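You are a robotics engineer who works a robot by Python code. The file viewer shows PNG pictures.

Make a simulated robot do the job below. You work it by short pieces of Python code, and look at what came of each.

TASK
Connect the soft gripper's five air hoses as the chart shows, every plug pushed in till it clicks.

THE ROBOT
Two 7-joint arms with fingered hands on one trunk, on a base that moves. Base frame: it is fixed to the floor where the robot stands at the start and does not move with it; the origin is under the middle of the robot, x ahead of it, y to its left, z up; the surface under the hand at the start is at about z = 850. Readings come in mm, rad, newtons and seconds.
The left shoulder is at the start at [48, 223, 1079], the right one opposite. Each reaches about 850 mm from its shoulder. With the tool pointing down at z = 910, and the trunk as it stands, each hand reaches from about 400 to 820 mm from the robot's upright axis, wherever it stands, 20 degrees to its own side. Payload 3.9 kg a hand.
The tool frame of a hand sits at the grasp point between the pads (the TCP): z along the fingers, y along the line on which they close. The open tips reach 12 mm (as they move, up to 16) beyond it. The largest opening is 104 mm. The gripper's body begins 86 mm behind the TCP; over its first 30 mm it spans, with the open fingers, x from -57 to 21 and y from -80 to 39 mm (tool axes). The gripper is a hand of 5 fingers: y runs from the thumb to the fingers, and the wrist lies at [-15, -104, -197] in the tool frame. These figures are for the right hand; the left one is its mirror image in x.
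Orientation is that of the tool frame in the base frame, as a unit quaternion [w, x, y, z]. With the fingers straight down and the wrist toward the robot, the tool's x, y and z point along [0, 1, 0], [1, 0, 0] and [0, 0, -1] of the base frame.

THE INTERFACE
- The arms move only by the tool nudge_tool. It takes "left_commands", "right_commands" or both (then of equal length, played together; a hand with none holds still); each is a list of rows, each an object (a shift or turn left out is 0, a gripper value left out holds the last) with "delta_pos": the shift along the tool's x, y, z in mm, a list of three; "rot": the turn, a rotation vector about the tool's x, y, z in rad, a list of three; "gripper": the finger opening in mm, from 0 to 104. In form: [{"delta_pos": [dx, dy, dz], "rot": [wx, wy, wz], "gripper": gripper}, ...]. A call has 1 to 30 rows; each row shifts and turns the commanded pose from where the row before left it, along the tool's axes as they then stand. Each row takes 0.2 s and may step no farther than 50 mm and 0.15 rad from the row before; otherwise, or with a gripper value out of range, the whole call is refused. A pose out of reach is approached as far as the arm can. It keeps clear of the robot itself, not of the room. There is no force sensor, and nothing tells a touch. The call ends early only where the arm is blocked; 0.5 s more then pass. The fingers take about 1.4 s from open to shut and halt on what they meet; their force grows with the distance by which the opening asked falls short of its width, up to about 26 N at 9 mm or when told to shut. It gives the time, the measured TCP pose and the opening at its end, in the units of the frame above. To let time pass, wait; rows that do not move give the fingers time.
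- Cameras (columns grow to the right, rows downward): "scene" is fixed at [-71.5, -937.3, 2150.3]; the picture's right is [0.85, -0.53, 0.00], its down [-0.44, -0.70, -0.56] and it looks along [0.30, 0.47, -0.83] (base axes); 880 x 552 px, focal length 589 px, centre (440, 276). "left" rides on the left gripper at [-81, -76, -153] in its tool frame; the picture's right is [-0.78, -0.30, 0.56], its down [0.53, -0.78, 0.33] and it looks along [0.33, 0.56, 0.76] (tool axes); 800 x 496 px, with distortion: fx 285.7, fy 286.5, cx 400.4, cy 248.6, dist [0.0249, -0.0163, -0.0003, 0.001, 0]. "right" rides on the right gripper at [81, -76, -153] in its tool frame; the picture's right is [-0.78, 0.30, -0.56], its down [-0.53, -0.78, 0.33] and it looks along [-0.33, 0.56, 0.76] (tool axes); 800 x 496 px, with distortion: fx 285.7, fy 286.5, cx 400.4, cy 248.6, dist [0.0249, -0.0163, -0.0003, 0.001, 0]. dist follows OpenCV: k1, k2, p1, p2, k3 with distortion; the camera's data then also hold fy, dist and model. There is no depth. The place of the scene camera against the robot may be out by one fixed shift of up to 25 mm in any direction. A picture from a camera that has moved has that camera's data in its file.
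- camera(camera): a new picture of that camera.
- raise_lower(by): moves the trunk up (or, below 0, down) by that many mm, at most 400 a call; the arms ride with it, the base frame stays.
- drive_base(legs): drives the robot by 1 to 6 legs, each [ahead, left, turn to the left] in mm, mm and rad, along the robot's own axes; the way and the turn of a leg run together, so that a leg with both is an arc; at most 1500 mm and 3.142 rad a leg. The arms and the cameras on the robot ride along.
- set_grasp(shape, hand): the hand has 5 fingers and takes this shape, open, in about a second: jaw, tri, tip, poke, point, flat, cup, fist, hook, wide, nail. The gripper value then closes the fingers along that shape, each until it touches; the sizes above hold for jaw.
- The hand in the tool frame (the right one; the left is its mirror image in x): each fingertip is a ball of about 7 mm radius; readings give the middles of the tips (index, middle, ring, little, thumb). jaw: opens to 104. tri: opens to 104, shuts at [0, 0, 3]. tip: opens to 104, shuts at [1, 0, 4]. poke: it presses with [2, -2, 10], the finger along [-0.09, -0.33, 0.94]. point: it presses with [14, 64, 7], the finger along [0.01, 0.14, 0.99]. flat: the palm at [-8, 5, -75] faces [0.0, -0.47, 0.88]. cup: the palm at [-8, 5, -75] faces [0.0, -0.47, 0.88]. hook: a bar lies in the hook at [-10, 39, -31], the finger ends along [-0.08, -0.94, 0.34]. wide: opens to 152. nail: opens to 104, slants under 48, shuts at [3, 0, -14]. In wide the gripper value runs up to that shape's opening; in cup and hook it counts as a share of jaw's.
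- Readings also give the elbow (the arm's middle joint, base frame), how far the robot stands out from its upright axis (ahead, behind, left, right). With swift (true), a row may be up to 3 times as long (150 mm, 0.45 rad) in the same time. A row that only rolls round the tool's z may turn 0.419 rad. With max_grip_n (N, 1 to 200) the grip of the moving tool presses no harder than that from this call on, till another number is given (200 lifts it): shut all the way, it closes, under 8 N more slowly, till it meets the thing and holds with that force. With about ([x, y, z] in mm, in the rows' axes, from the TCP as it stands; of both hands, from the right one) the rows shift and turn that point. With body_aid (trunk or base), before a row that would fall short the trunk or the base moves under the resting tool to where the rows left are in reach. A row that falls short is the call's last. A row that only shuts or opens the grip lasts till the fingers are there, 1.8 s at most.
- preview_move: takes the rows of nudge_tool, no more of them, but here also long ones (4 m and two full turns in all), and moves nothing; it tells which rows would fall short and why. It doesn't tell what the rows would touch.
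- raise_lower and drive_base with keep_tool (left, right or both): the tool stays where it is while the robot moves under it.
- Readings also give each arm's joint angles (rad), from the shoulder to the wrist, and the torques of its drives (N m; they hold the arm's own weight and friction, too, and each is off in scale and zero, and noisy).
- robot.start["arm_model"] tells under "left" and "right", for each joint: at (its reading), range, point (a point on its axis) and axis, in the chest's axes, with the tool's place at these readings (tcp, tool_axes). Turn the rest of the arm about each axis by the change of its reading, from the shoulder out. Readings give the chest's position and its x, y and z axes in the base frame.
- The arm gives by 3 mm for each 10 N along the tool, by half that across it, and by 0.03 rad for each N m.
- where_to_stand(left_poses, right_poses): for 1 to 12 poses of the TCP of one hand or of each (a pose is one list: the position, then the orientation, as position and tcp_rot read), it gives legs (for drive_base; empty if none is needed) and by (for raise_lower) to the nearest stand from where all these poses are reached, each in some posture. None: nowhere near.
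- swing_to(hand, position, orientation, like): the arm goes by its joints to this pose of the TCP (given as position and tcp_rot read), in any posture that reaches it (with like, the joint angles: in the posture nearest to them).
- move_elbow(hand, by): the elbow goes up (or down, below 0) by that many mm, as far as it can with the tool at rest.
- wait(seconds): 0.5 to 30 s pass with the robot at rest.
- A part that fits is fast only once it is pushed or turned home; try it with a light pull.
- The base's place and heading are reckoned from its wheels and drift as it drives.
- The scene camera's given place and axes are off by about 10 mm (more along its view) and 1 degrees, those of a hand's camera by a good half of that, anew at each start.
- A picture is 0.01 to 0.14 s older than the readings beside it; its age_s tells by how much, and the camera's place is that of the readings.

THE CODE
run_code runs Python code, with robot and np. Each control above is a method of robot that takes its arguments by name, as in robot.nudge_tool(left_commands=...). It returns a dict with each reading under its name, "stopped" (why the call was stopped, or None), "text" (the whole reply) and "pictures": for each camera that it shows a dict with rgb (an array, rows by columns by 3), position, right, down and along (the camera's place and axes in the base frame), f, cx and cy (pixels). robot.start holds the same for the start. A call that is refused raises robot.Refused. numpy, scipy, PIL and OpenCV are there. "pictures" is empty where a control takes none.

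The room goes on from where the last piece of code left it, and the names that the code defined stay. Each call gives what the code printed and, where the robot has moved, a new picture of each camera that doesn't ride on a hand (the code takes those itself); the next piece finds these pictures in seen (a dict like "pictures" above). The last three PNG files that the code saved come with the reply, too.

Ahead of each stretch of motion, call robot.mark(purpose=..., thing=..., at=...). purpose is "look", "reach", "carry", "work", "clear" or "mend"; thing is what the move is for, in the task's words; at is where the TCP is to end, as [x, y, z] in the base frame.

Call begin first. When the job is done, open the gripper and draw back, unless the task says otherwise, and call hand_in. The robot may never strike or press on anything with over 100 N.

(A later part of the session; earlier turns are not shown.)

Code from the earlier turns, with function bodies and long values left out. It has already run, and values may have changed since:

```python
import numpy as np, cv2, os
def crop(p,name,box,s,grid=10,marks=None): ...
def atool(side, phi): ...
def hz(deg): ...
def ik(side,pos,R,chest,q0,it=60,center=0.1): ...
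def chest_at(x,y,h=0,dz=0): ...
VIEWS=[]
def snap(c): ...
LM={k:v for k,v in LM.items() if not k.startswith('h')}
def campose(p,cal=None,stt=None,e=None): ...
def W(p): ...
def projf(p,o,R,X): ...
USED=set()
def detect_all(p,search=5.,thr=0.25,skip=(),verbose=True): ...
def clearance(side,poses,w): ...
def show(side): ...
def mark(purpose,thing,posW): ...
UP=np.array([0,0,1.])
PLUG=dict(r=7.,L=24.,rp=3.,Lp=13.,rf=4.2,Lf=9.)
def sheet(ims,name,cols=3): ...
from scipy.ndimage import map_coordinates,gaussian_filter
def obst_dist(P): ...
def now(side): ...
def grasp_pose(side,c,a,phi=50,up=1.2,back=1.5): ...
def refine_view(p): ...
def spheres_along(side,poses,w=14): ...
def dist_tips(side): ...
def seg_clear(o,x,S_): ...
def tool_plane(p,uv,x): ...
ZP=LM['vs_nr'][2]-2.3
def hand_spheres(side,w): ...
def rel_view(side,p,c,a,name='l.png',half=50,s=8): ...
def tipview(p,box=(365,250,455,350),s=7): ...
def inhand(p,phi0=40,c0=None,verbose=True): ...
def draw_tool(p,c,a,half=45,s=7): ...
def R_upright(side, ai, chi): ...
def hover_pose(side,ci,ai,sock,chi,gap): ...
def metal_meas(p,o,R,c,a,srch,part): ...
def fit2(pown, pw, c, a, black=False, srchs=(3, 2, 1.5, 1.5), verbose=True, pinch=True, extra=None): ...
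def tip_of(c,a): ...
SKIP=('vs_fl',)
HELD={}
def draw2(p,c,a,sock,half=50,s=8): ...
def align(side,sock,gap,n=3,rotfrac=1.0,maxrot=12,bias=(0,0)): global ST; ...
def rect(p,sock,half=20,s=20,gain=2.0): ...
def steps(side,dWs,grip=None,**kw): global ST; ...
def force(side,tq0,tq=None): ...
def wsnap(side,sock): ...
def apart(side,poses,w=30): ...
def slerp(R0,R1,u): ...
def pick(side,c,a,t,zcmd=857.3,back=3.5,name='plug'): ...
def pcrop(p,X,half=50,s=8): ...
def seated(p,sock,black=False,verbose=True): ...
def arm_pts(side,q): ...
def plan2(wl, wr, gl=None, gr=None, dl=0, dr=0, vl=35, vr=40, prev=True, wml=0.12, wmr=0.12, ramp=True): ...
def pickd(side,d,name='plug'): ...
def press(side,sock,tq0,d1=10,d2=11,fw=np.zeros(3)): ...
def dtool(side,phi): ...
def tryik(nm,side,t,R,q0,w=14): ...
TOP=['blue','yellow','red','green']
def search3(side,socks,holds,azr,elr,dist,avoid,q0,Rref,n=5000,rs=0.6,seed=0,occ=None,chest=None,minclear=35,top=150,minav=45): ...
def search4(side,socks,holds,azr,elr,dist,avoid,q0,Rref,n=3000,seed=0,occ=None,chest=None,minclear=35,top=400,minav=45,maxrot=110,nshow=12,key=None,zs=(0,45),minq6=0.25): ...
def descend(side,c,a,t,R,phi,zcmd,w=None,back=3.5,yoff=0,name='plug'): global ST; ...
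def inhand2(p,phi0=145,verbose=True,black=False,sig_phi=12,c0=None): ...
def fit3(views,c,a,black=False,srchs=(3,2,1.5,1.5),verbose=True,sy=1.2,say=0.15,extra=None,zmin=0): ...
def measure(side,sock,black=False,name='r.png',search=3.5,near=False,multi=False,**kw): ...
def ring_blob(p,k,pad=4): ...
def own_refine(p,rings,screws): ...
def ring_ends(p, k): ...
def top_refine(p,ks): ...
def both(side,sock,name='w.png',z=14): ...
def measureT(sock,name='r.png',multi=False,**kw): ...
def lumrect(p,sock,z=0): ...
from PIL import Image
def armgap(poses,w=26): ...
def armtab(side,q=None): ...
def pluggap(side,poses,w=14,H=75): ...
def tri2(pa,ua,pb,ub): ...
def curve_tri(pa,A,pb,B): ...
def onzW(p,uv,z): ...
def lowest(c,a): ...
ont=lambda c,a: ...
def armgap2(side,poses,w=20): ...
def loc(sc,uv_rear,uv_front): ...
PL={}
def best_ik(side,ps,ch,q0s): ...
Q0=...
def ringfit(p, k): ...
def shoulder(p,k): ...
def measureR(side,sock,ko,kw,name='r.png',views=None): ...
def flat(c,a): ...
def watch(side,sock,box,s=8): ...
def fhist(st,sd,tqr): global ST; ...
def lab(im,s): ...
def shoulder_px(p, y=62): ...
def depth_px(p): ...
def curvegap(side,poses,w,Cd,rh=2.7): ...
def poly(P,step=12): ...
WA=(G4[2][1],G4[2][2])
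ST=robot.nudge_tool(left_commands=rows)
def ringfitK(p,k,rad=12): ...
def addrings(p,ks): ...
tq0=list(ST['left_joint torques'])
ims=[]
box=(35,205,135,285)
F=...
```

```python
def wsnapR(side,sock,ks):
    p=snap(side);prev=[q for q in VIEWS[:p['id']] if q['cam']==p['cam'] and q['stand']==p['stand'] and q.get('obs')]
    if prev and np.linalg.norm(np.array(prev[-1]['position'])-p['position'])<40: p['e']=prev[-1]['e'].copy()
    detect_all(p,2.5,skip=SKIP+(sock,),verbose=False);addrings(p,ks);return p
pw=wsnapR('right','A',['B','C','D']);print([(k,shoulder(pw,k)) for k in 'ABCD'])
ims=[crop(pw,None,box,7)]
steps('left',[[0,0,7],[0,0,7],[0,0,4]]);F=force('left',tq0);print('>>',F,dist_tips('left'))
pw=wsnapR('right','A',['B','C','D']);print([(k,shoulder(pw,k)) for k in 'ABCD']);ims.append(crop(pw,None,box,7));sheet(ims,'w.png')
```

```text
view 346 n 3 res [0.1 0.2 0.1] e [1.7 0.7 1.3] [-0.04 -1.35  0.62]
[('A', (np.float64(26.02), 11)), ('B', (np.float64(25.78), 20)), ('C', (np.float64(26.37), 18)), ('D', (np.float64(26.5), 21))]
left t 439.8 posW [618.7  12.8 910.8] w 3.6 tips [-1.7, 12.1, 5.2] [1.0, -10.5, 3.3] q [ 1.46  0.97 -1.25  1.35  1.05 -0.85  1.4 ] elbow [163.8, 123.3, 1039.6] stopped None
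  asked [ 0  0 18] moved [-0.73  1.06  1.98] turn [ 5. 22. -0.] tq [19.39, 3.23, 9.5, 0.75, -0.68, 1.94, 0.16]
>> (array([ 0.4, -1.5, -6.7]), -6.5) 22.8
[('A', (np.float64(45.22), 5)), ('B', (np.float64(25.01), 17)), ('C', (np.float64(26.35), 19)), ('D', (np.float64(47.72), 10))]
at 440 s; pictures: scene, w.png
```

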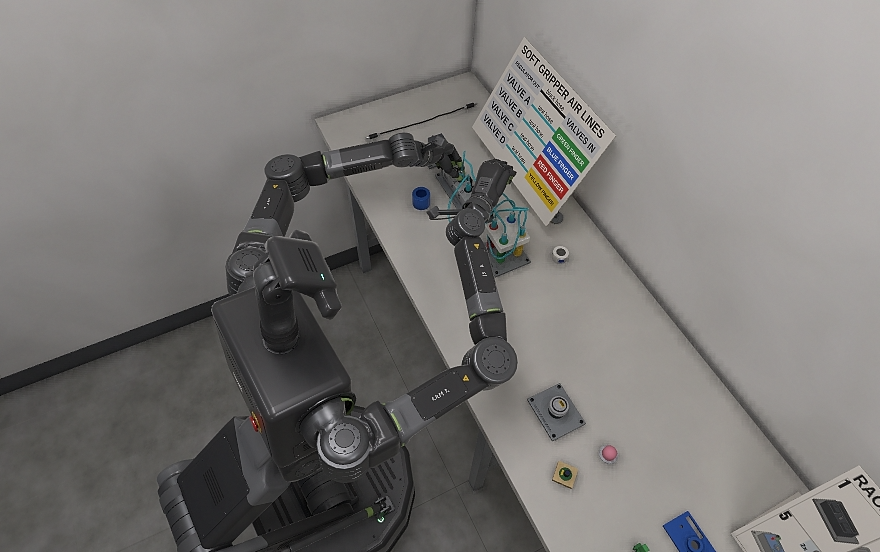

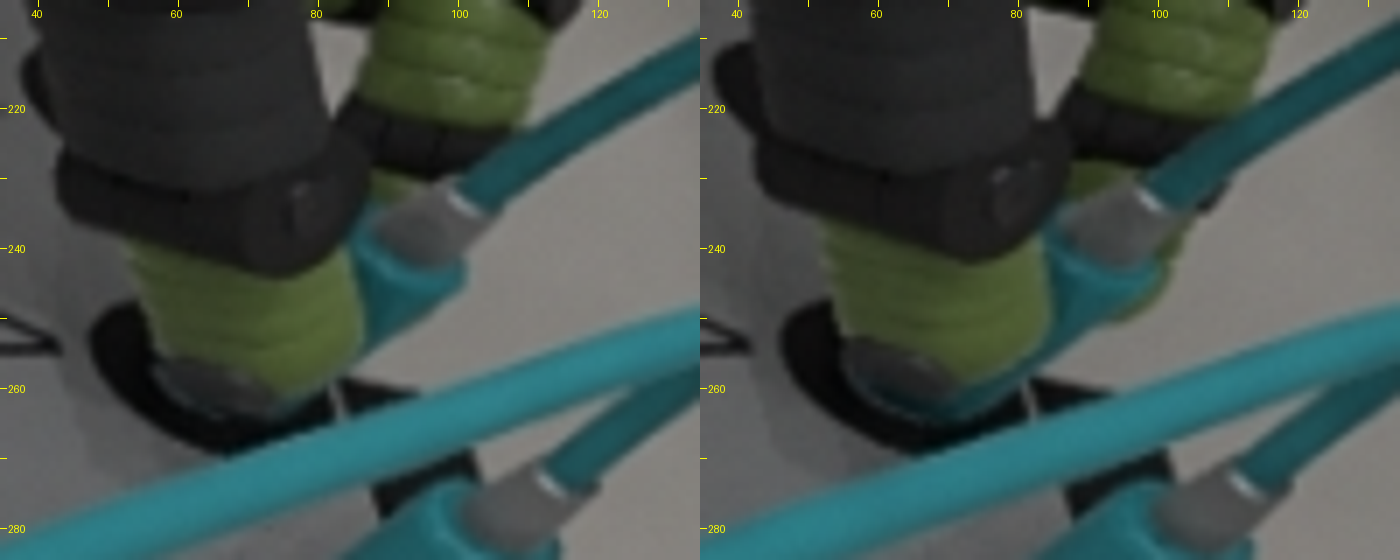

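```python
t,R=now('left');b=hz(130);mark('clear','green hose plug at valve A',t+b*30+UP*28)
steps('left',[[0,0,-5],[0,0,0],[0,0,0],b*5+UP*5,b*12+UP*13,b*13+UP*14],grip=[0,12,24,26,26,26]);USED.add('A')
pw=wsnapR('right','A',['A','B','C','D']);print([(k,shoulder(pw,k)) for k in 'ABCD'])
pl=wsnapR('left','A',['A','B','C','D'])
sheet([pcrop(pw,LM[k]+UP*12,34,7) for k in 'ABCD']+[pcrop(pl,LM[k]+UP*12,34,7) for k in 'ABCD'],'w.png',4)
Image.fromarray(pw['rgb']).resize((1600,992),Image.BICUBIC).save('r.png')
```

```text
left t 442.9 posW [597.8  36.1 941.3] w 27.9 tips [0.6, 20.5, 3.9] [0.1, -20.2, 3.5] q [ 1.49  1.05 -1.22  1.41  1.12 -0.9   1.34] elbow [145.7, 138.3, 1049.1] stopped None
  asked [-19.3  23.   27. ] moved [-19.24  22.22  31.67] turn [-1. -3.  0.] tq [14.78, 2.77, 6.86, 0.76, -0.32, 0.96, -0.06]
  view 348 n 2 res [0.1 0.4] e [-0.  -0.8  0.6] [-0.61 -0.21 -0.09]
[('A', (np.float64(25.09), 27)), ('B', (np.float64(25.58), 20)), ('C', (np.float64(26.51), 18)), ('D', (np.float64(24.56), 21))]
  view 349 n 5 res [0.6 0.5 0.2 0.3 0.2] e [1.  0.1 0.3] [ 0.48 -0.21  0.49]
at 443 s; pictures: scene, w.png, r.png
```

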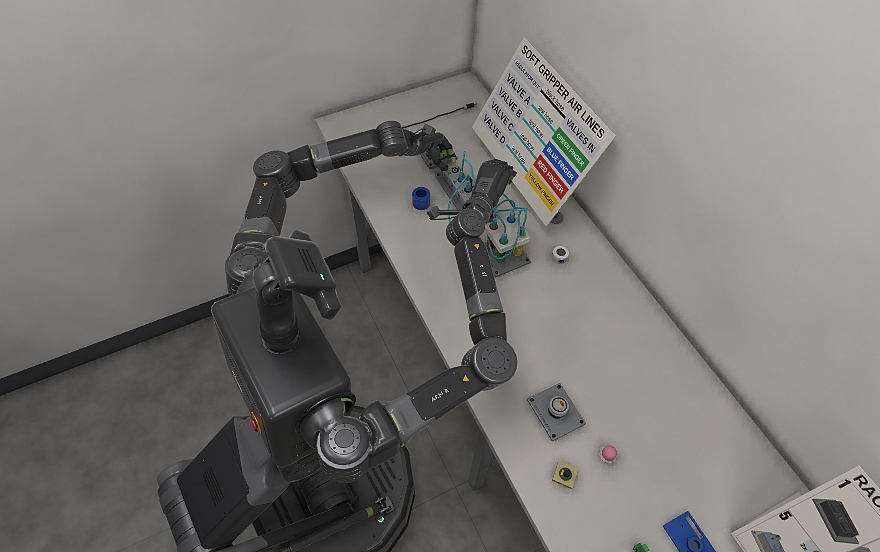

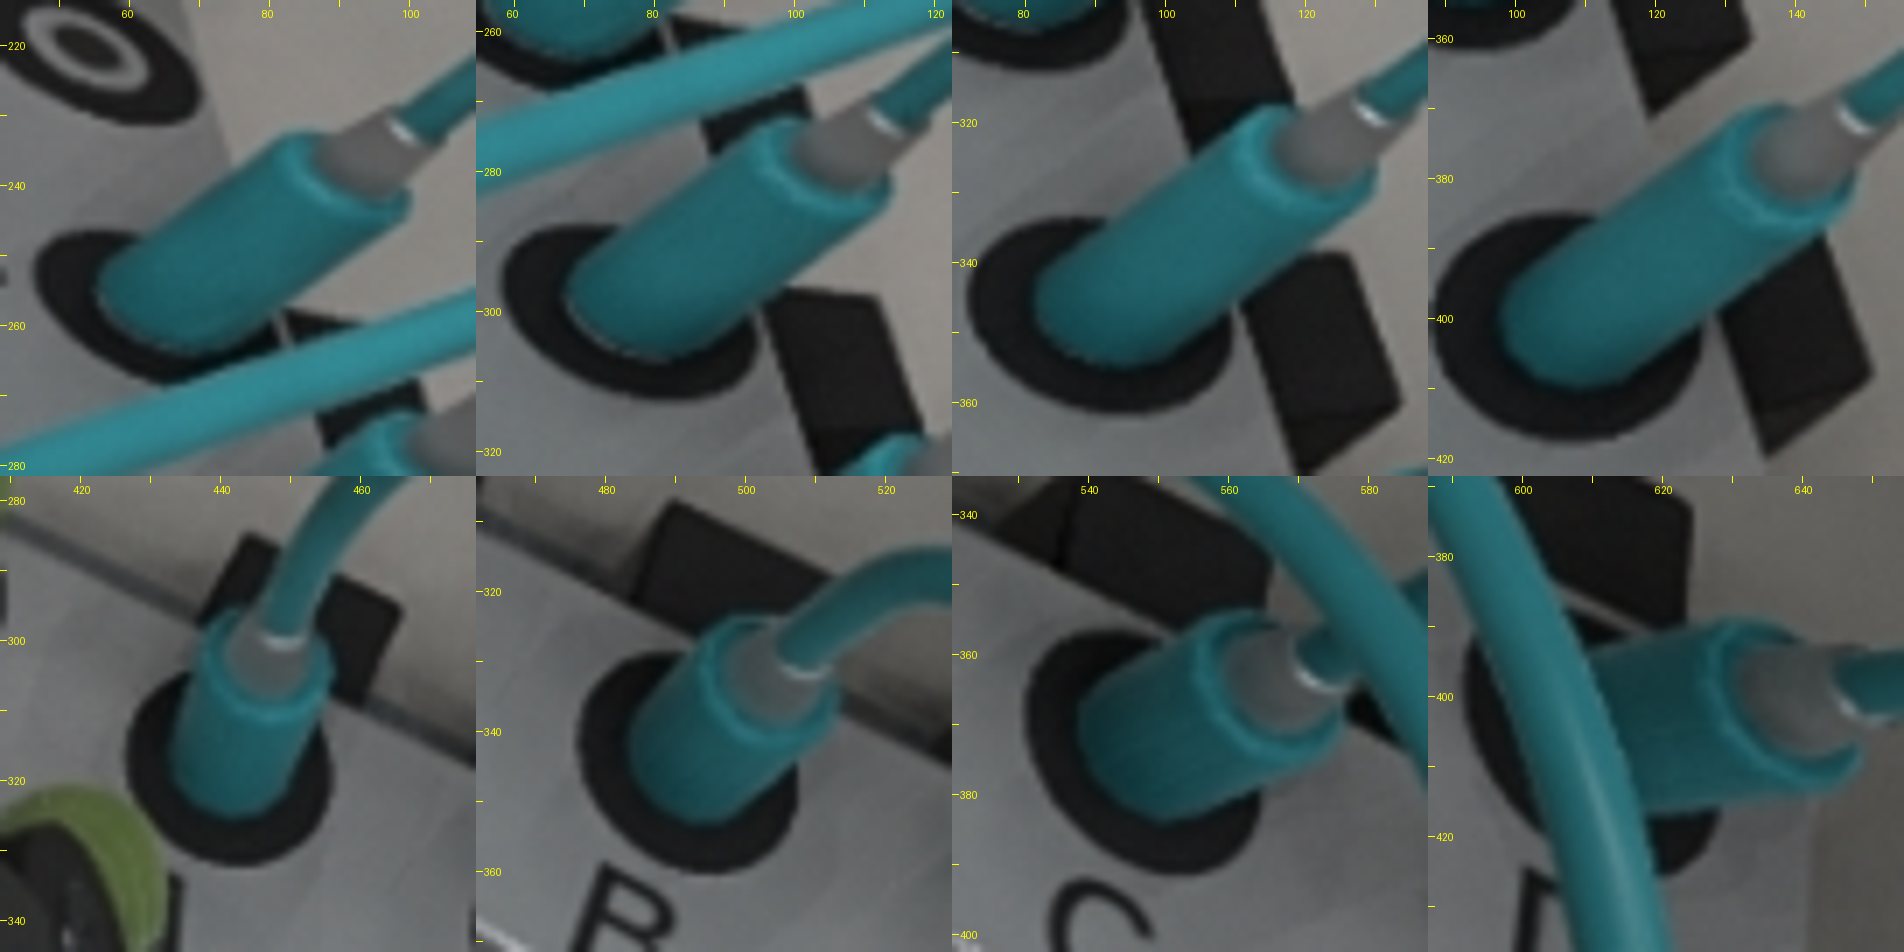

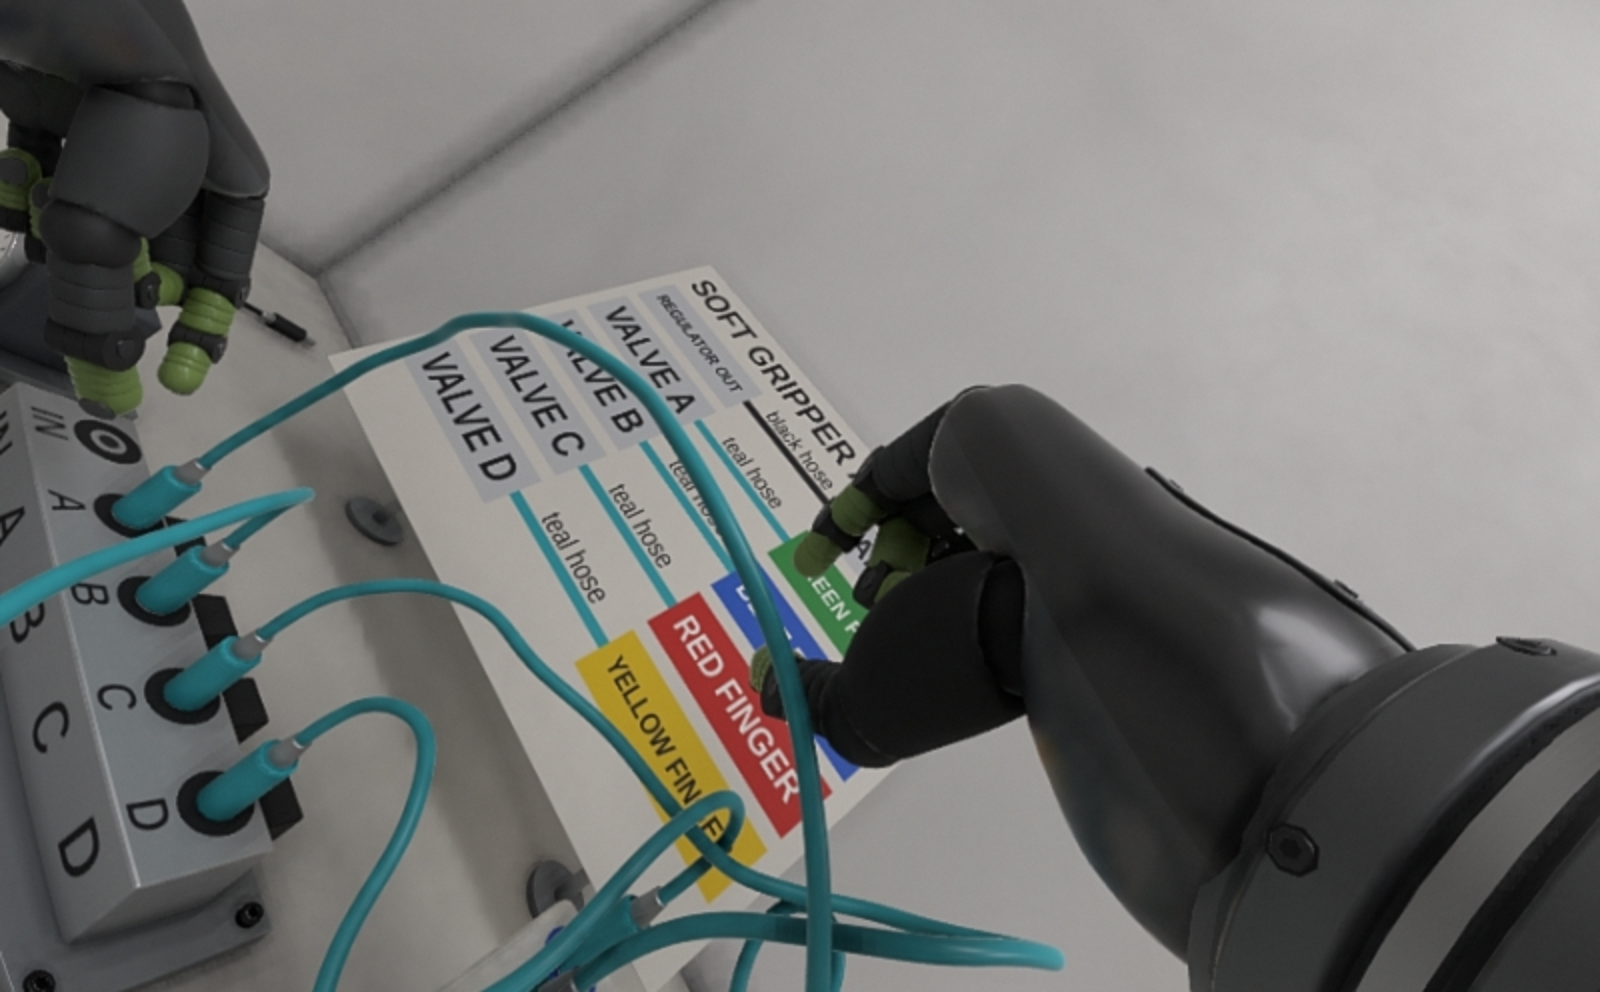

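```python
for k in 'ABCD':
    for p in (pw,pl):
        r=ringfitK(p,k)
        if r and r[1]>=36: p['obs'][k]=r[0]
refine_view(pw);refine_view(pl);print(pw['obs'].keys(),pl['obs'].keys())
def base_gap(p,k,black=False):
    # height of the plug body's lower rim, from the ring's own centre
    P=LM[k];o,R=campose(p);d=o-P;az=np.arctan2(d[1],d[0]);th=az+np.linspace(-0.9,0.9,19);out=[]
    r_=ringfit(p,k) if k in TOP else ringfitK(p,k);sh=(r_[0]-projf(p,o,R,P)[0][0]) if r_ else 0
    hs=np.arange(-3,5,0.1)
    for t_ in th:
        X=P+PLUG['r']*np.r_[np.cos(t_),np.sin(t_),0]+hs[:,None]*UP;uv=projf(p,o,R,X)[0]+sh
        r,g,b=[map_coordinates(p['rgb'][...,i].astype('f4'),[uv[:,1],uv[:,0]],order=1) for i in range(3)]
        s=(g+b)/2-r if k not in TOP else np.minimum(g,b)-r
        hi=s[-12:].mean();lo=max(0,s[:10].mean()) if k in TOP else s[:10].mean();j=np.where(s<(hi+lo)/2)[0]
        if len(j) and hi-lo>15: out.append(hs[j.max()])
    return round(float(np.median(out)),2) if out else None,len(out)
for k in 'ABCD':
    print(k,base_gap(pw,k),base_gap(pl,k));seated([pw,pl],k)
v=VIEWS[331]
for k in ['green','blue','yellow','red']+list('BCD'): print(k,base_gap(v,k),base_gap(VIEWS[330],k))
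```

```text
view 348 n 6 res [0.4 0.5 0.2 0.1 0.2 0.3] e [-0.4 -0.2  0.7] [-0.9  -0.31 -0.2 ]
  view 349 n 5 res [0.6 0.4 0.2 0.4 0.1] e [0.9 0.1 0.1] [ 0.48 -0.23  0.5 ]
dict_keys(['IN', 'vs_fr', 'A', 'B', 'C', 'D']) dict_keys(['IN', 'gs_fl', 'A', 'B', 'C'])
A (1.4, 19) (1.2, 19)
A gap 0.34 axis [-0.013 -0.01  -1.   ]
B (1.5, 19) (1.0, 19)
B gap 1.47 axis [ 0.013 -0.008 -1.   ]
C (1.1, 19) (1.0, 19)
C gap 0.46 axis [ 0.001 -0.02  -1.   ]
D (0.9, 19) (-0.3, 17)
D gap 0.23 axis [-0.001  0.039 -0.999]
green (0.3, 19) (1.1, 19)
blue (1.0, 19) (0.85, 16)
yellow (1.8, 19) (None, 0)
red (1.6, 17) (2.8, 19)
B (1.4, 19) (1.3, 15)
C (1.0, 19) (1.1, 18)
D (0.8, 7) (None, 0)
at 443 s; pictures: none, as the robot has not moved
```

```python
ids=[p['id'] for p in VIEWS[96:106] if p['cam']=='right'];print([(i,VIEWS[i]['state']['t'],campose(VIEWS[i])[0].round()) for i in ids])
sheet([lab(pcrop(VIEWS[i],LM['B']+UP*14,36,8),str(i)) for i in ids[-6:]],'w.png',3)
ids=[p['id'] for p in VIEWS[176:190] if p['cam']=='right'];print([(i,VIEWS[i]['state']['t'],campose(VIEWS[i])[0].round()) for i in ids])
sheet([lab(pcrop(VIEWS[i],LM['red']+UP*14,36,8),str(i)) for i in ids[:6]],'r.png',3)
```

```text
[(96, 151.8, array([ 438., -265., 1020.])), (97, 153.1, array([ 437., -265., 1020.])), (98, 154.4, array([ 436., -265., 1020.])), (99, 155.0, array([ 436., -265., 1020.])), (100, 156.3, array([ 438., -265., 1020.])), (103, 163.2, array([ 542., -512., 1081.]))]
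[(176, 238.9, array([ 542., -512., 1081.])), (177, 240.0, array([ 541., -512., 1081.])), (179, 240.8, array([ 541., -512., 1081.])), (181, 241.9, array([ 543., -511., 1081.])), (187, 255.4, array([ 543., -512., 1081.]))]
at 443 s; pictures: w.png, r.png
```

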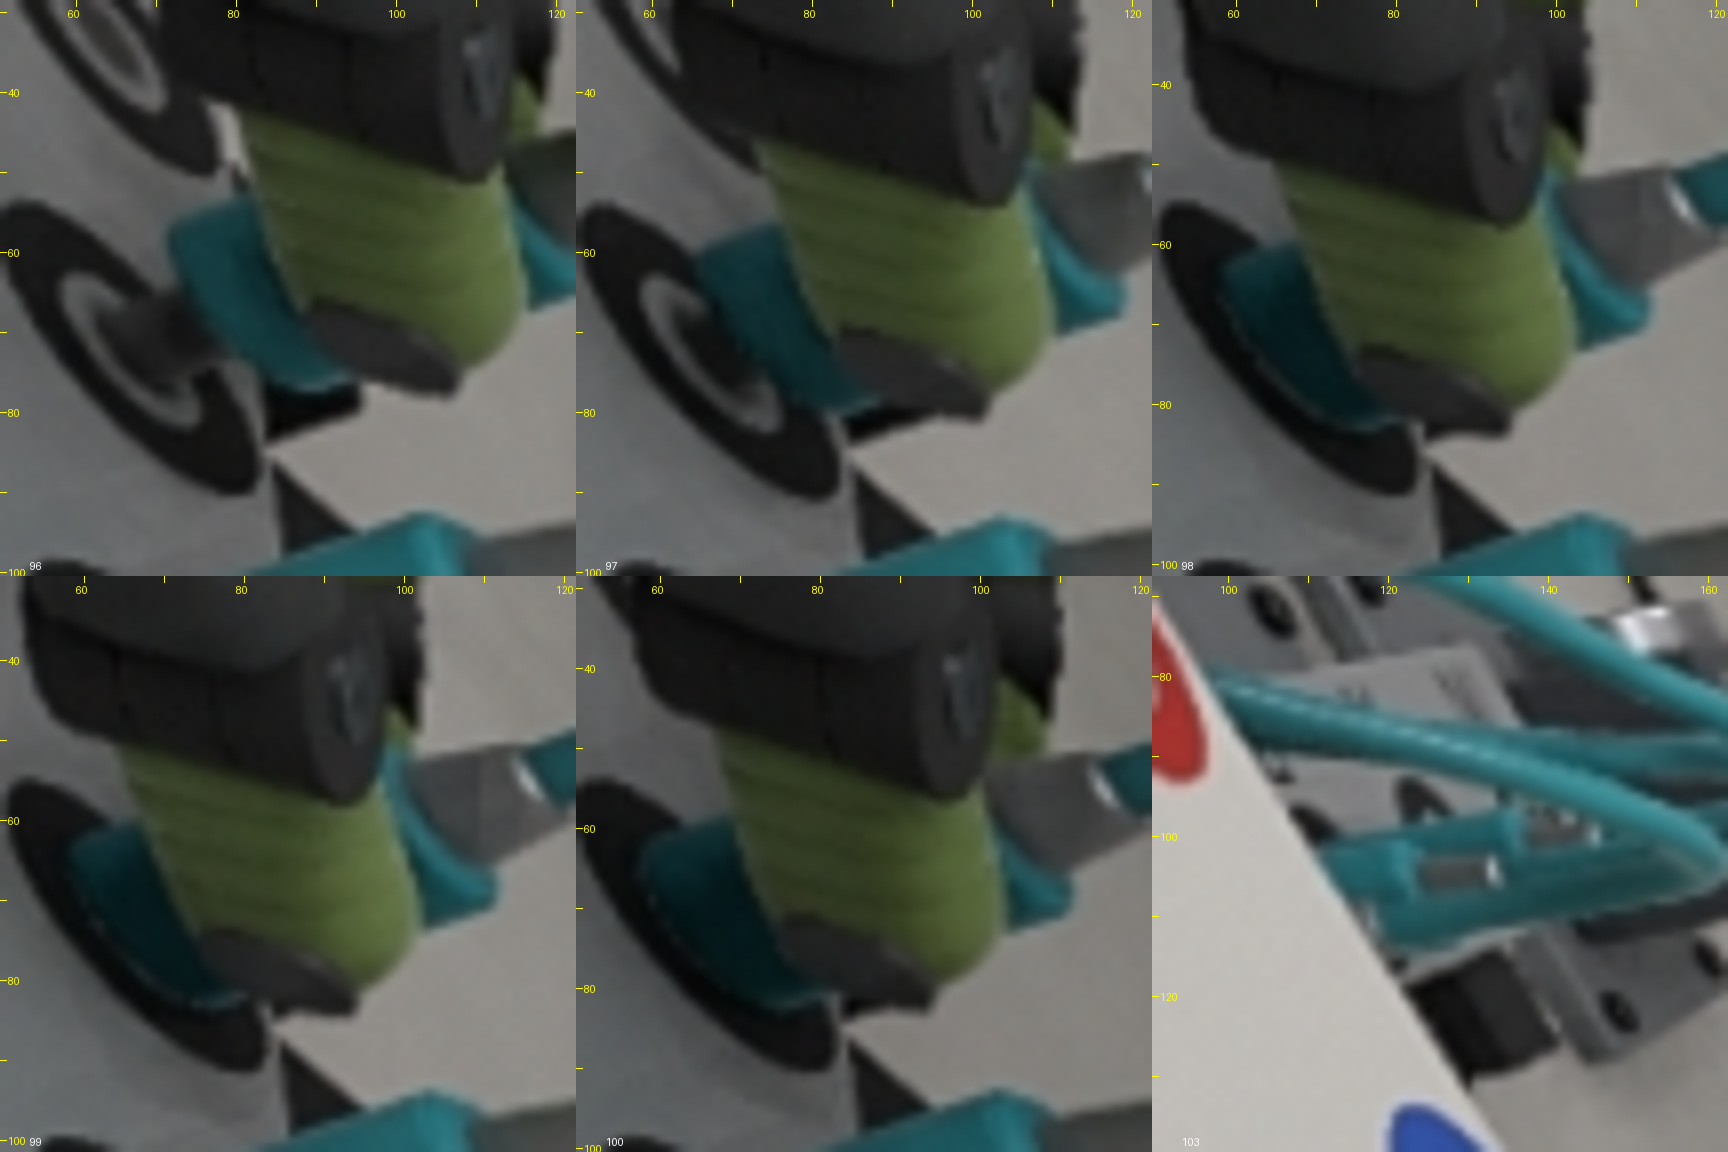

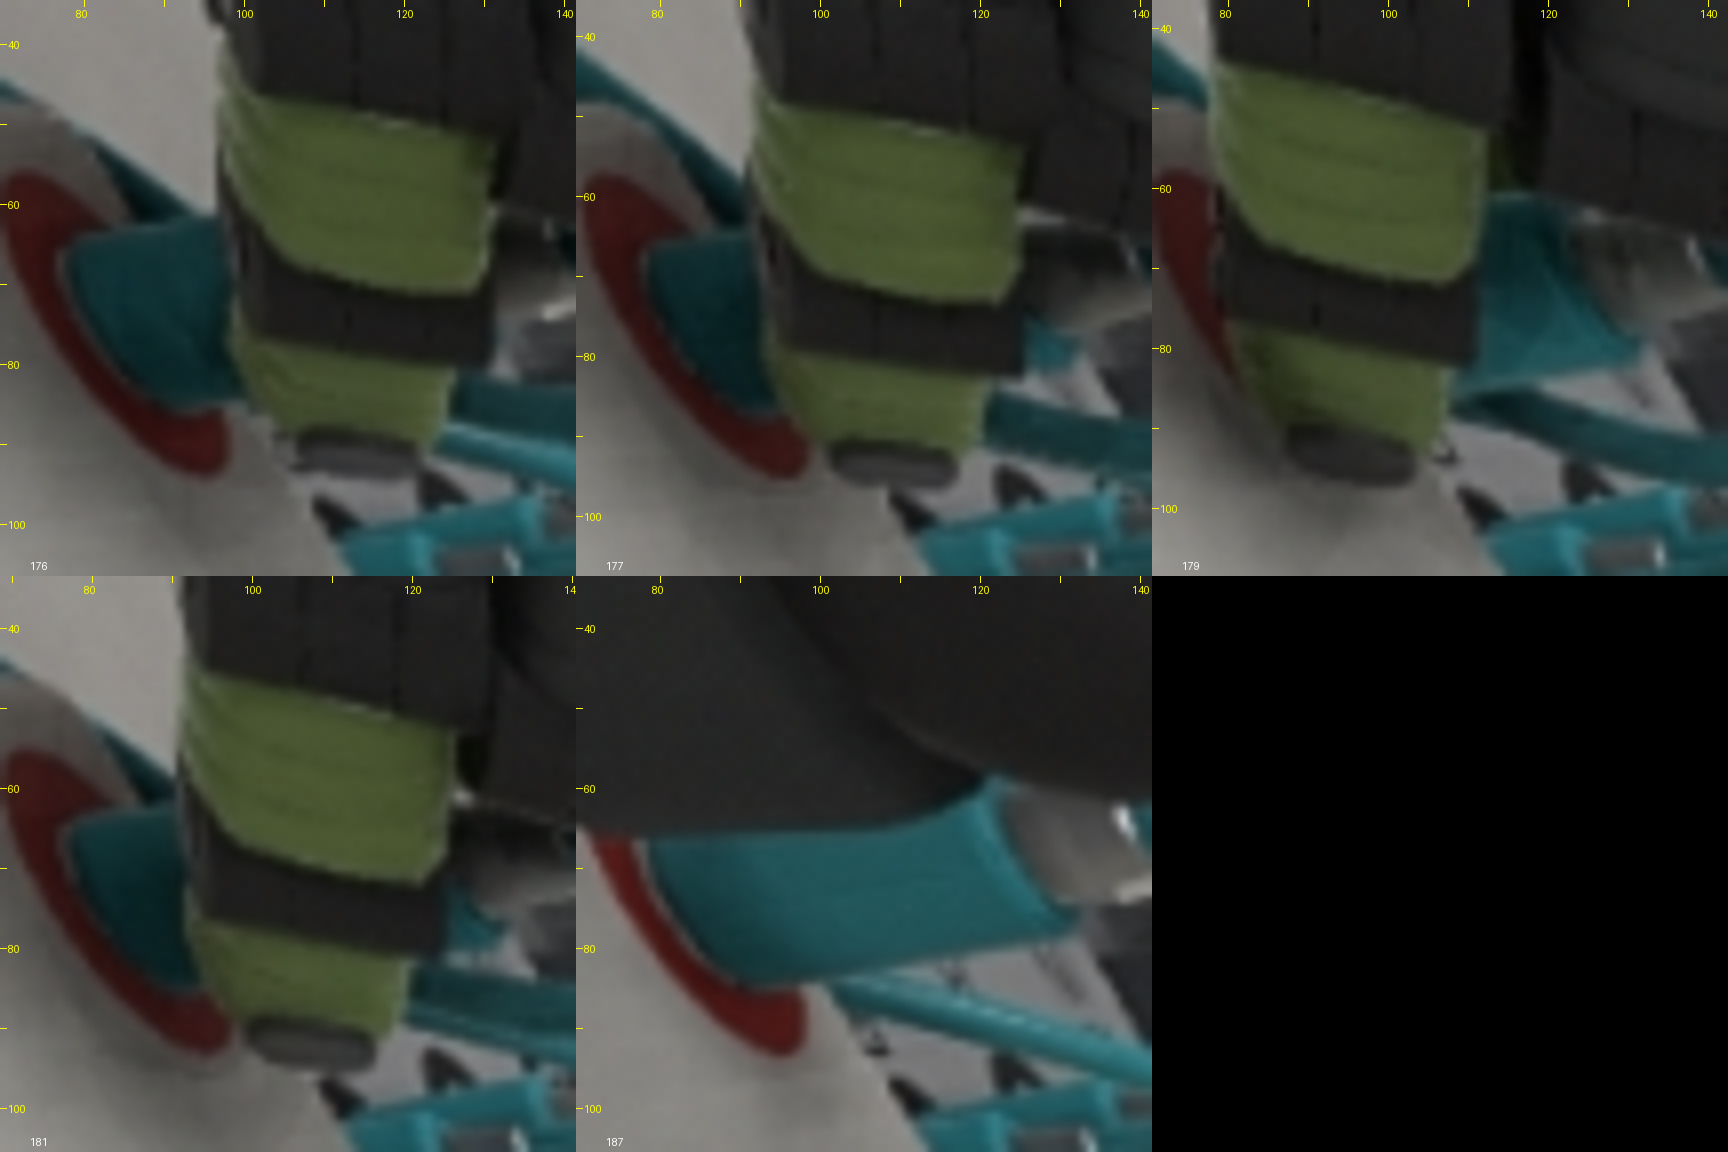

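```python
def armclear(pts):
    P=np.r_[np.linspace(pts[1],pts[3],8),np.linspace(pts[3],pts[5],10)];D=obst_dist(P);return min(float(v.min()) for v in D.values())-60
QL=Q0['left']+[[1.669,0.665,-0.813,1.969,1.164,-2.011,1.009],[2.3,0.8,-2.2,1.6,0.3,-1.8,1.0],[1.0,2.0,-0.5,1.8,1.5,-1.6,0.5],[2.2,1.2,-2.2,1.7,0.0,-1.7,2.0]]
res=[]
cbn,abn=PL['bn']
for phi in(50,60,70,78):
    ps=grasp_pose('left',cbn,abn,phi=phi,up=0,back=4);cl=clearance('left',[ps],26);print(phi,cl)
    for bx,by,h in[(-77,-357,0),(-40,-250,0),(0,-200,0),(60,-200,0),(60,-100,0),(60,0,0),(0,-100,0),(40,-150,-0.4),(60,-50,-0.5),(40,-200,0.4)]:
        for dz in(0,190):
            r_=best_ik('left',ps,chest_at(bx,by,h,dz),QL)
            if r_[1]<2 and r_[2]>0.03: print('  ',bx,by,h,dz,r_[0].round(2),'marg',round(r_[2],2),'elbow',r_[3][3].round(),'armclr',round(armclear(r_[3])))
```

```text
50 {'table': (-0.7, 0, 1), 'reg': (15.5, 0, 23)}
   0 -200 0 0 [ 1.6   0.45 -1.79  0.31  0.89 -1.92  0.91] marg 0.09 elbow [ 349.  149. 1043.] armclr 33
   60 -200 0 190 [ 1.25  0.46 -1.68  0.33  0.9  -1.71  1.15] marg 0.29 elbow [ 379.  152. 1134.] armclr 33
   60 -100 0 190 [ 1.36  0.47 -1.95  0.7   1.21 -1.86  1.48] marg 0.15 elbow [ 389.  254. 1159.] armclr 33
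   60 0 0 190 [ 1.41  0.31 -2.07  0.77  1.42 -1.92  1.67] marg 0.08 elbow [ 409.  307. 1167.] armclr 33
   40 -150 -0.4 190 [ 1.22  1.12 -1.84  1.01  1.23 -1.76  1.55] marg 0.25 elbow [ 410.  248. 1190.] armclr 33
   60 -50 -0.5 190 [ 1.26  1.21 -1.9   1.34  1.37 -1.82  1.86] marg 0.19 elbow [ 456.  330. 1206.] armclr 33
60 {'table': (-7.8, 0, 23), 'reg': (2.8, 0, 21)}
   40 -150 -0.4 0 [-0.86  2.24 -0.03  1.26  1.81 -1.74  1.36] marg 0.27 elbow [ 438.  204. 1172.] armclr 7
   40 -150 -0.4 190 [ 1.17  0.97 -1.88  0.74  1.26 -1.82  1.34] marg 0.19 elbow [ 429.  209. 1162.] armclr 7
   60 -50 -0.5 0 [-0.7   2.25 -0.11  1.56  1.92 -1.76  1.63] marg 0.24 elbow [ 476.  270. 1200.] armclr 7
   60 -50 -0.5 190 [ 1.26  1.09 -1.99  1.15  1.46 -1.88  1.7 ] marg 0.13 elbow [ 474.  299. 1189.] armclr 7
70 {'table': (-40.6, 0, 23), 'reg': (-24.4, 0, 21), 'chart': (29.3, 0, 21)}
   40 -150 -0.4 0 [-1.05  2.3   0.    1.12  1.85 -1.81  1.2 ] marg 0.11 elbow [ 459.  182. 1143.] armclr -20
   40 -150 -0.4 190 [ 1.04  0.7  -1.74  0.21  1.1  -1.84  0.98] marg 0.16 elbow [ 436.  138. 1103.] armclr -20
   60 -50 -0.5 0 [-0.87  2.29 -0.06  1.45  1.97 -1.83  1.49] marg 0.17 elbow [ 496.  247. 1177.] armclr -20
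   60 -50 -0.5 190 [ 1.21  0.96 -2.05  0.93  1.51 -1.94  1.5 ] marg 0.07 elbow [ 486.  265. 1165.] armclr -20
78 {'table': (-25.0, 0, 22), 'reg': (-36.0, 0, 21), 'chart': (21.2, 0, 21)}
   60 -50 -0.5 0 [-1.    2.33 -0.03  1.36  2.   -1.89  1.37] marg 0.12 elbow [ 510.  230. 1155.] armclr -32
at 443 s; pictures: none, as the robot has not moved
```

```python
QL=Q0['left']+[[1.669,0.665,-0.813,1.969,1.164,-2.011,1.009],[1.3,0.9,-1.9,1.0,1.2,-1.8,1.5]]
cbf,abf=PL['bf']
for phi in(30,40,45):
    ps=grasp_pose('left',cbn,abn,phi=phi,up=0,back=4);print('phi',phi,clearance('left',[ps],26))
    ai=atool('left',phi-3);ci=np.array([0,0,4.0])+ai*3.5
    for k in('IN','OUT'):
        print('   ',k,[(chi,min(v[0] for kk,v in clearance('left',[hover_pose('left',ci,ai,k,chi,-12.5)],24).items()),pluggap('left',[hover_pose('left',ci,ai,k,chi,-12.5)],24,H=130).get('A')) for chi in(-10,-30,-50,-80)])
    for bx,by,h in[(0,-200,0),(60,-200,0),(60,-130,0),(60,-60,0),(60,0,0),(50,-100,-0.25),(60,-50,-0.5)]:
        for dz in(0,100,190):
            ch=chest_at(bx,by,h,dz);r_=best_ik('left',ps,ch,QL)
            if r_[1]<2 and r_[2]>0.1:
                r2=best_ik('left',grasp_pose('left',cbf,abf,phi=50,up=0,back=4),ch,QL)
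                print('  ',bx,by,h,dz,r_[0].round(2),'marg',round(r_[2],2),'elbow',r_[3][3].round(),'armclr',round(armclear(r_[3])),'| bf',round(r2[1]),round(r2[2],2))
```

```text
phi 30 {'table': (-0.5, 0, 1)}
    IN [(-10, 7.3, (6, 10)), (-30, 3.2, (12, 16)), (-50, -2.5, (18, 21)), (-80, -18.4, (27, 30))]
    OUT [(-10, -0.9, None), (-30, -5.1, None), (-50, -8.1, None), (-80, -0.6, None)]
   0 -200 0 0 [ 1.81  0.8  -1.96  0.99  1.15 -1.84  1.41] marg 0.16 elbow [ 289.  245. 1097.] armclr 76 | bf 151 0.3
   0 -200 0 100 [ 1.54  0.75 -1.8   0.86  1.05 -1.72  1.45] marg 0.29 elbow [ 298.  231. 1134.] armclr 76 | bf 173 0.37
   0 -200 0 190 [ 1.31  0.59 -1.63  0.56  0.92 -1.57  1.4 ] marg 0.44 elbow [ 309.  190. 1160.] armclr 76 | bf 215 0.27
   60 -200 0 0 [ 1.91  1.   -2.03  1.35  1.17 -1.9   1.56] marg 0.11 elbow [ 299.  289. 1109.] armclr 76 | bf 95 0.3
   60 -200 0 100 [ 1.6   0.96 -1.88  1.25  1.08 -1.77  1.63] marg 0.24 elbow [ 311.  280. 1152.] armclr 76 | bf 116 0.31
   60 -200 0 190 [ 1.34  0.85 -1.75  1.05  0.99 -1.64  1.64] marg 0.37 elbow [ 322.  257. 1184.] armclr 76 | bf 145 0.04
   60 -130 0 100 [ 1.69  0.87 -2.01  1.37  1.22 -1.81  1.82] marg 0.19 elbow [ 334.  331. 1166.] armclr 76 | bf 83 0.33
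   60 -130 0 190 [ 1.41  0.79 -1.86  1.19  1.09 -1.71  1.82] marg 0.3 elbow [ 341.  312. 1192.] armclr 76 | bf 114 0.03
   60 -60 0 0 [ 2.05  0.74 -2.24  1.53  1.52 -1.9   1.94] marg 0.1 elbow [ 350.  373. 1152.] armclr 76 | bf 28 0.34
   60 -60 0 100 [ 1.75  0.73 -2.11  1.44  1.37 -1.82  1.99] marg 0.18 elbow [ 363.  370. 1180.] armclr 76 | bf 51 0.37
   60 -60 0 190 [ 1.47  0.68 -1.96  1.26  1.21 -1.75  1.98] marg 0.26 elbow [ 366.  354. 1199.] armclr 76 | bf 81 0.21
   60 0 0 0 [ 2.06  0.6  -2.27  1.55  1.66 -1.88  2.06] marg 0.12 elbow [ 373.  396. 1165.] armclr 56 | bf 1 0.09
   60 0 0 100 [ 1.78  0.6  -2.16  1.46  1.49 -1.82  2.11] marg 0.19 elbow [ 388.  394. 1189.] armclr 56 | bf 29 0.36
   60 0 0 190 [ 1.51  0.56 -2.02  1.28  1.32 -1.76  2.1 ] marg 0.24 elbow [ 389.  381. 1204.] armclr 70 | bf 59 0.27
   50 -100 -0.25 100 [ 1.62  1.23 -1.91  1.59  1.18 -1.88  1.93] marg 0.12 elbow [ 350.  366. 1161.] armclr 76 | bf 42 0.3
   50 -100 -0.25 190 [ 1.33  1.12 -1.8   1.42  1.12 -1.72  1.96] marg 0.28 elbow [ 366.  345. 1205.] armclr 76 | bf 82 0.22
   60 -50 -0.5 0 [ 1.06 -0.05  1.11  1.94 -1.66 -1.59  0.02] marg 0.35 elbow [445.  -3. 888.] armclr -47 | bf 0 0.9
   60 -50 -0.5 100 [-0.48  1.92 -0.15  1.84  1.49 -1.54  2.18] marg 0.47 elbow [ 426.  356. 1257.] armclr 76 | bf 0 0.69
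   60 -50 -0.5 190 [ 1.09  1.42 -1.65  1.68  1.18 -1.69  2.16] marg 0.32 elbow [ 411.  379. 1228.] armclr 69 | bf 6 0.19
phi 40 {'table': (-0.6, 0, 1), 'reg': (21.1, 0, 23)}
    IN [(-10, 8.7, (5, 9)), (-30, 8.7, (12, 16)), (-50, 6.0, (17, 21)), (-80, -3.0, (27, 30))]
    OUT [(-10, 6.7, None), (-30, 2.2, None), (-50, 1.7, None), (-80, 6.3, None)]
   0 -200 0 0 [ 1.74  0.66 -1.97  0.74  1.13 -1.9   1.22] marg 0.11 elbow [ 318.  209. 1081.] armclr 56 | bf 151 0.3
   0 -200 0 100 [ 1.48  0.56 -1.76  0.51  0.98 -1.77  1.21] marg 0.24 elbow [ 328.  180. 1110.] armclr 56 | bf 173 0.37
   60 -200 0 100 [ 1.6   0.83 -1.96  1.05  1.14 -1.82  1.48] marg 0.18 elbow [ 342.  251. 1146.] armclr 56 | bf 116 0.31
   60 -200 0 190 [ 1.33  0.7  -1.78  0.79  1.02 -1.7   1.45] marg 0.31 elbow [ 351.  220. 1169.] armclr 56 | bf 145 0.04
   60 -130 0 100 [ 1.67  0.74 -2.09  1.18  1.3  -1.86  1.67] marg 0.14 elbow [ 361.  302. 1162.] armclr 56 | bf 83 0.33
   60 -130 0 190 [ 1.4   0.65 -1.91  0.96  1.16 -1.77  1.64] marg 0.24 elbow [ 365.  277. 1181.] armclr 56 | bf 114 0.03
   60 -60 0 100 [ 1.73  0.62 -2.17  1.25  1.46 -1.88  1.83] marg 0.13 elbow [ 385.  340. 1174.] armclr 56 | bf 51 0.37
   60 -60 0 190 [ 1.45  0.55 -2.01  1.04  1.3  -1.81  1.79] marg 0.2 elbow [ 385.  320. 1189.] armclr 56 | bf 81 0.21
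   60 0 0 100 [ 1.75  0.49 -2.21  1.27  1.59 -1.88  1.94] marg 0.13 elbow [ 404.  364. 1180.] armclr 56 | bf 29 0.36
   60 0 0 190 [ 1.48  0.44 -2.07  1.05  1.41 -1.83  1.9 ] marg 0.18 elbow [ 402.  347. 1192.] armclr 56 | bf 59 0.27
   50 -100 -0.25 190 [ 1.37  1.   -1.9   1.23  1.22 -1.78  1.81] marg 0.23 elbow [ 392.  317. 1199.] armclr 56 | bf 82 0.22
   60 -50 -0.5 190 [ 1.18  1.33 -1.76  1.52  1.27 -1.77  2.01] marg 0.24 elbow [ 432.  358. 1216.] armclr 56 | bf 6 0.19
phi 45 {'table': (-0.6, 0, 1), 'reg': (15.6, 0, 23)}
    IN [(-10, 8.8, (5, 8)), (-30, 8.8, (12, 16)), (-50, 6.4, (17, 21)), (-80, 0.8, (27, 30))]
    OUT [(-10, 8.8, None), (-30, 7.2, None), (-50, 6.7, None), (-80, 8.8, None)]
   60 -200 0 100 [ 1.57  0.76 -1.98  0.94  1.15 -1.85  1.39] marg 0.16 elbow [ 355.  235. 1138.] armclr 45 | bf 116 0.31
   60 -200 0 190 [ 1.3   0.61 -1.77  0.61  1.   -1.72  1.33] marg 0.28 elbow [ 364.  194. 1155.] armclr 45 | bf 145 0.04
   60 -130 0 100 [ 1.65  0.68 -2.11  1.08  1.33 -1.89  1.58] marg 0.11 elbow [ 373.  286. 1155.] armclr 45 | bf 83 0.33
   60 -130 0 190 [ 1.37  0.58 -1.92  0.81  1.17 -1.8   1.53] marg 0.2 elbow [ 375.  256. 1170.] armclr 45 | bf 114 0.03
   60 -60 0 190 [ 1.43  0.49 -2.02  0.91  1.32 -1.85  1.69] marg 0.16 elbow [ 392.  300. 1179.] armclr 45 | bf 81 0.21
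   60 0 0 190 [ 1.45  0.38 -2.08  0.92  1.43 -1.87  1.79] marg 0.13 elbow [ 407.  328. 1181.] armclr 45 | bf 59 0.27
   50 -100 -0.25 190 [ 1.37  0.93 -1.94  1.13  1.27 -1.8   1.73] marg 0.2 elbow [ 404.  301. 1193.] armclr 45 | bf 82 0.22
   60 -50 -0.5 190 [ 1.22  1.27 -1.83  1.43  1.32 -1.8   1.94] marg 0.21 elbow [ 444.  345. 1211.] armclr 45 | bf 6 0.19
at 443 s; pictures: none, as the robot has not moved
```

```python
ai=atool('left',45);ci=np.array([0,0,4.0])+ai*3.5
aiR=atool('right',46);ciR=np.array([0.8,0.4,4.0])+aiR*3
PS={'bn':('left',grasp_pose('left',cbn,abn,phi=45,up=0,back=4)),'IN':('left',hover_pose('left',ci,ai,'IN',-18,-12)),
'bf1':('left',grasp_pose('left',np.array([770,240,ZP]),hz(40),phi=45,up=0,back=4)),'bf2':('left',grasp_pose('left',np.array([800,265,ZP]),hz(22),phi=45,up=0,back=4)),
'OUT':('left',hover_pose('left',ci,ai,'OUT',-100,-12)),'red':('right',hover_pose('right',ciR,aiR,'red',5,-12)),'WA':('right',WA)}
QR=Q0['right']+[ST['right_joint angles'],[1.4,0.9,-1.15,1.5,0.6,-1.15,2.0]]
QL2=QL+[ST['left_joint angles']]
for k,(sd,ps) in PS.items(): print(k,clearance(sd,[ps],26))
for bx,by,h in[(-77,-357,0),(30,-200,0),(55,-200,0),(60,-150,0),(60,-100,0),(40,-150,-0.2),(50,-100,-0.25),(40,-230,0.15)]:
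    for dz in(0,100,150,190):
        ch=chest_at(bx,by,h,dz);s=''
        for k,(sd,ps) in PS.items():
            r_=best_ik(sd,ps,ch,QL2 if sd=='left' else QR);s+=' %s %s'%(k,('%.2f'%r_[2]) if r_[1]<2 else 'x%d'%r_[1])
        print(bx,by,h,dz,s)
```

```text
bn {'table': (-0.6, 0, 1), 'reg': (15.6, 0, 23)}
IN {'valves': (9.3, 0, 1), 'reg': (30.2, 0, 11)}
bf1 {'table': (-0.6, 0, 1), 'reg': (6.6, 0, 23), 'chart': (19.6, 0, 16)}
bf2 {'table': (-0.6, 0, 1)}
OUT {'reg': (9.3, 0, 1)}
red {'stand': (8.3, 0, 1)}
WA {}
-77 -357 0 0  bn x132 IN 0.85 bf1 x122 bf2 x226 OUT x132 red x147 WA 0.44
-77 -357 0 100  bn x149 IN 0.93 bf1 x153 bf2 x263 OUT x144 red x163 WA 0.44
-77 -357 0 150  bn x162 IN 1.03 bf1 x247 bf2 x287 OUT x152 red x225 WA 0.43
-77 -357 0 190  bn x176 IN 0.98 bf1 x261 bf2 x308 OUT x160 red x284 WA 0.42
30 -200 0 0  bn 0.06 IN 0.33 bf1 1.01 bf2 0.17 OUT 0.81 red x100 WA 0.47
30 -200 0 100  bn 0.18 IN 0.56 bf1 0.85 bf2 x24 OUT 0.86 red 0.04 WA 0.47
30 -200 0 150  bn 0.26 IN 0.60 bf1 0.69 bf2 x59 OUT 0.75 red 0.11 WA 0.51
30 -200 0 190  bn x10 IN 0.70 bf1 0.49 bf2 x84 OUT 0.60 red 0.16 WA 0.56
55 -200 0 0  bn 0.05 IN 0.29 bf1 1.16 bf2 0.63 OUT 0.81 red x141 WA 0.39
55 -200 0 100  bn 0.16 IN 0.50 bf1 1.02 bf2 0.29 OUT 0.89 red 0.03 WA 0.38
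55 -200 0 150  bn 0.22 IN 0.59 bf1 0.89 bf2 x19 OUT 0.90 red 0.10 WA 0.42
55 -200 0 190  bn 0.29 IN 0.68 bf1 0.75 bf2 x44 OUT 0.81 red 0.15 WA 0.47
60 -150 0 0  bn 0.03 IN 0.25 bf1 1.19 bf2 0.88 OUT 0.91 red x142 WA 0.31
60 -150 0 100  bn 0.12 IN 0.49 bf1 1.16 bf2 0.70 OUT 0.95 red 0.09 WA 0.31
60 -150 0 150  bn 0.17 IN 0.53 bf1 1.04 bf2 0.50 OUT 0.98 red 0.16 WA 0.35
60 -150 0 190  bn 0.22 IN 0.61 bf1 0.92 bf2 x3 OUT 0.99 red 0.21 WA 0.40
60 -100 0 0  bn 0.02 IN 0.22 bf1 1.11 bf2 1.03 OUT 0.98 red 0.00 WA 0.28
60 -100 0 100  bn 0.11 IN 0.43 bf1 1.19 bf2 0.87 OUT 1.03 red 0.13 WA 0.28
60 -100 0 150  bn 0.15 IN 0.46 bf1 1.13 bf2 0.71 OUT 1.07 red 0.22 WA 0.32
60 -100 0 190  bn 0.18 IN 0.56 bf1 1.01 bf2 0.52 OUT 1.09 red 0.27 WA 0.37
40 -150 -0.2 0  bn x15 IN 0.27 bf1 1.09 bf2 1.00 OUT 0.86 red x37 WA 0.56
40 -150 -0.2 100  bn 0.11 IN 0.42 bf1 1.22 bf2 0.84 OUT 0.95 red 0.07 WA 0.55
40 -150 -0.2 150  bn 0.18 IN 0.51 bf1 1.15 bf2 0.68 OUT 0.95 red 0.13 WA 0.59
40 -150 -0.2 190  bn 0.24 IN 0.58 bf1 1.04 bf2 0.47 OUT 0.96 red 0.19 WA 0.64
50 -100 -0.25 0  bn x23 IN 0.24 bf1 0.93 bf2 1.24 OUT 0.92 red x15 WA 0.53
50 -100 -0.25 100  bn 0.07 IN 0.39 bf1 1.05 bf2 1.10 OUT 0.90 red 0.12 WA 0.53
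50 -100 -0.25 150  bn 0.15 IN 0.48 bf1 1.15 bf2 0.98 OUT 0.92 red 0.18 WA 0.57
50 -100 -0.25 190  bn 0.20 IN 0.52 bf1 1.22 bf2 0.85 OUT 0.94 red 0.23 WA 0.61
40 -230 0.15 0  bn 0.11 IN 0.42 bf1 0.75 bf2 x46 OUT 0.66 red x164 WA 0.36
40 -230 0.15 100  bn x8 IN 0.59 bf1 0.52 bf2 x56 OUT 0.50 red 0.03 WA 0.35
40 -230 0.15 150  bn x26 IN 0.67 bf1 0.09 bf2 x89 OUT 0.21 red 0.10 WA 0.39
40 -230 0.15 190  bn x46 IN 0.78 bf1 x22 bf2 x98 OUT x16 red 0.14 WA 0.44
at 443 s; pictures: none, as the robot has not moved
```

```python
oW=campose(pw)[0]
for k,chis in(('IN',(-12,-20,-30,-40)),('OUT',(-80,-100,-120))):
    for chi in chis:
        hp=[hover_pose('left',ci,ai,k,chi,g) for g in(12,3,-12)];S_=spheres_along('left',hp[:2],14)
        print(k,chi,'los',[round(seg_clear(oW,LM[k]+UP*z,S_)) for z in(0,6,12)],pluggap('left',hp,24,H=130),clearance('left',hp,24),armgap2('left',hp),projf(pw,*campose(pw),LM[k])[0].round())
ch=chest_at(50,-110,0,185)
r_=ik('right',*now('right'),ch,ST['right_joint angles']);print(r_[0].round(2),r_[1:3],r_[3][3].round())
```

```text
IN -12 los [14, 9, 5] {'A': (5, 9)} {'valves': (9.3, 2, 1), 'reg': (35.1, 2, 11)} (99, 0) [[ 54. 221.]]
IN -20 los [13, 8, 4] {'A': (9, 12)} {'valves': (9.3, 2, 1), 'reg': (28.8, 2, 11)} (121, 0) [[ 54. 221.]]
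IN -30 los [12, 8, 3] {'A': (12, 16)} {'valves': (9.3, 2, 1), 'reg': (22.8, 2, 11)} (151, 0) [[ 54. 221.]]
IN -40 los [12, 7, 3] {'A': (15, 18)} {'valves': (9.3, 2, 1), 'reg': (13.0, 2, 13)} (169, 0) [[ 54. 221.]]
OUT -80 los [20, 15, 10] {} {'reg': (9.3, 2, 1)} (331, 0) [[ 58. 142.]]
OUT -100 los [22, 17, 13] {} {'reg': (9.3, 2, 1)} (341, 0) [[ 58. 142.]]
OUT -120 los [24, 19, 15] {} {'reg': (9.3, 2, 1)} (334, 0) [[ 58. 142.]]
[ 0.97  0.83 -1.16  2.1  -0.31 -0.62  1.05] (np.float64(4.57262658998773e-13), np.float64(0.4114154118972846)) [ 277. -563. 1112.]
at 443 s; pictures: none, as the robot has not moved
```

```python
mark('reach','black hose plug',np.array([725,283,1126.]))
ST=robot.raise_lower(by=185,keep_tool='right');show('left');show('right');print(ST['stopped'],ST['robot x, y, heading'],ST['chest position'],ST['trunk travel left (down, up)'])
```

```text
left t 446.3 posW [ 599.5   36.2 1125.3] w 27.9 tips [0.6, 20.5, 3.9] [0.1, -20.2, 3.5] q [ 1.07  0.78 -0.61  1.22  0.87 -1.08  1.07] elbow [150.5, 87.4, 1169.6] stopped None
right t 446.3 posW [ 603.7 -181.8 1085.1] w 27.3 tips [-0.9, 19.5, 3.3] [-0.1, -21.4, 3.1] q [ 1.12 -0.06 -1.24  0.99 -0.48 -0.44  1.16] elbow [227.4, -544.0, 1132.3] stopped None
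None [-77.3, -356.8, 0.01] [-102.1, -356.9, 1270.7] [-385.0, 6.0]
at 446 s; pictures: scene
```

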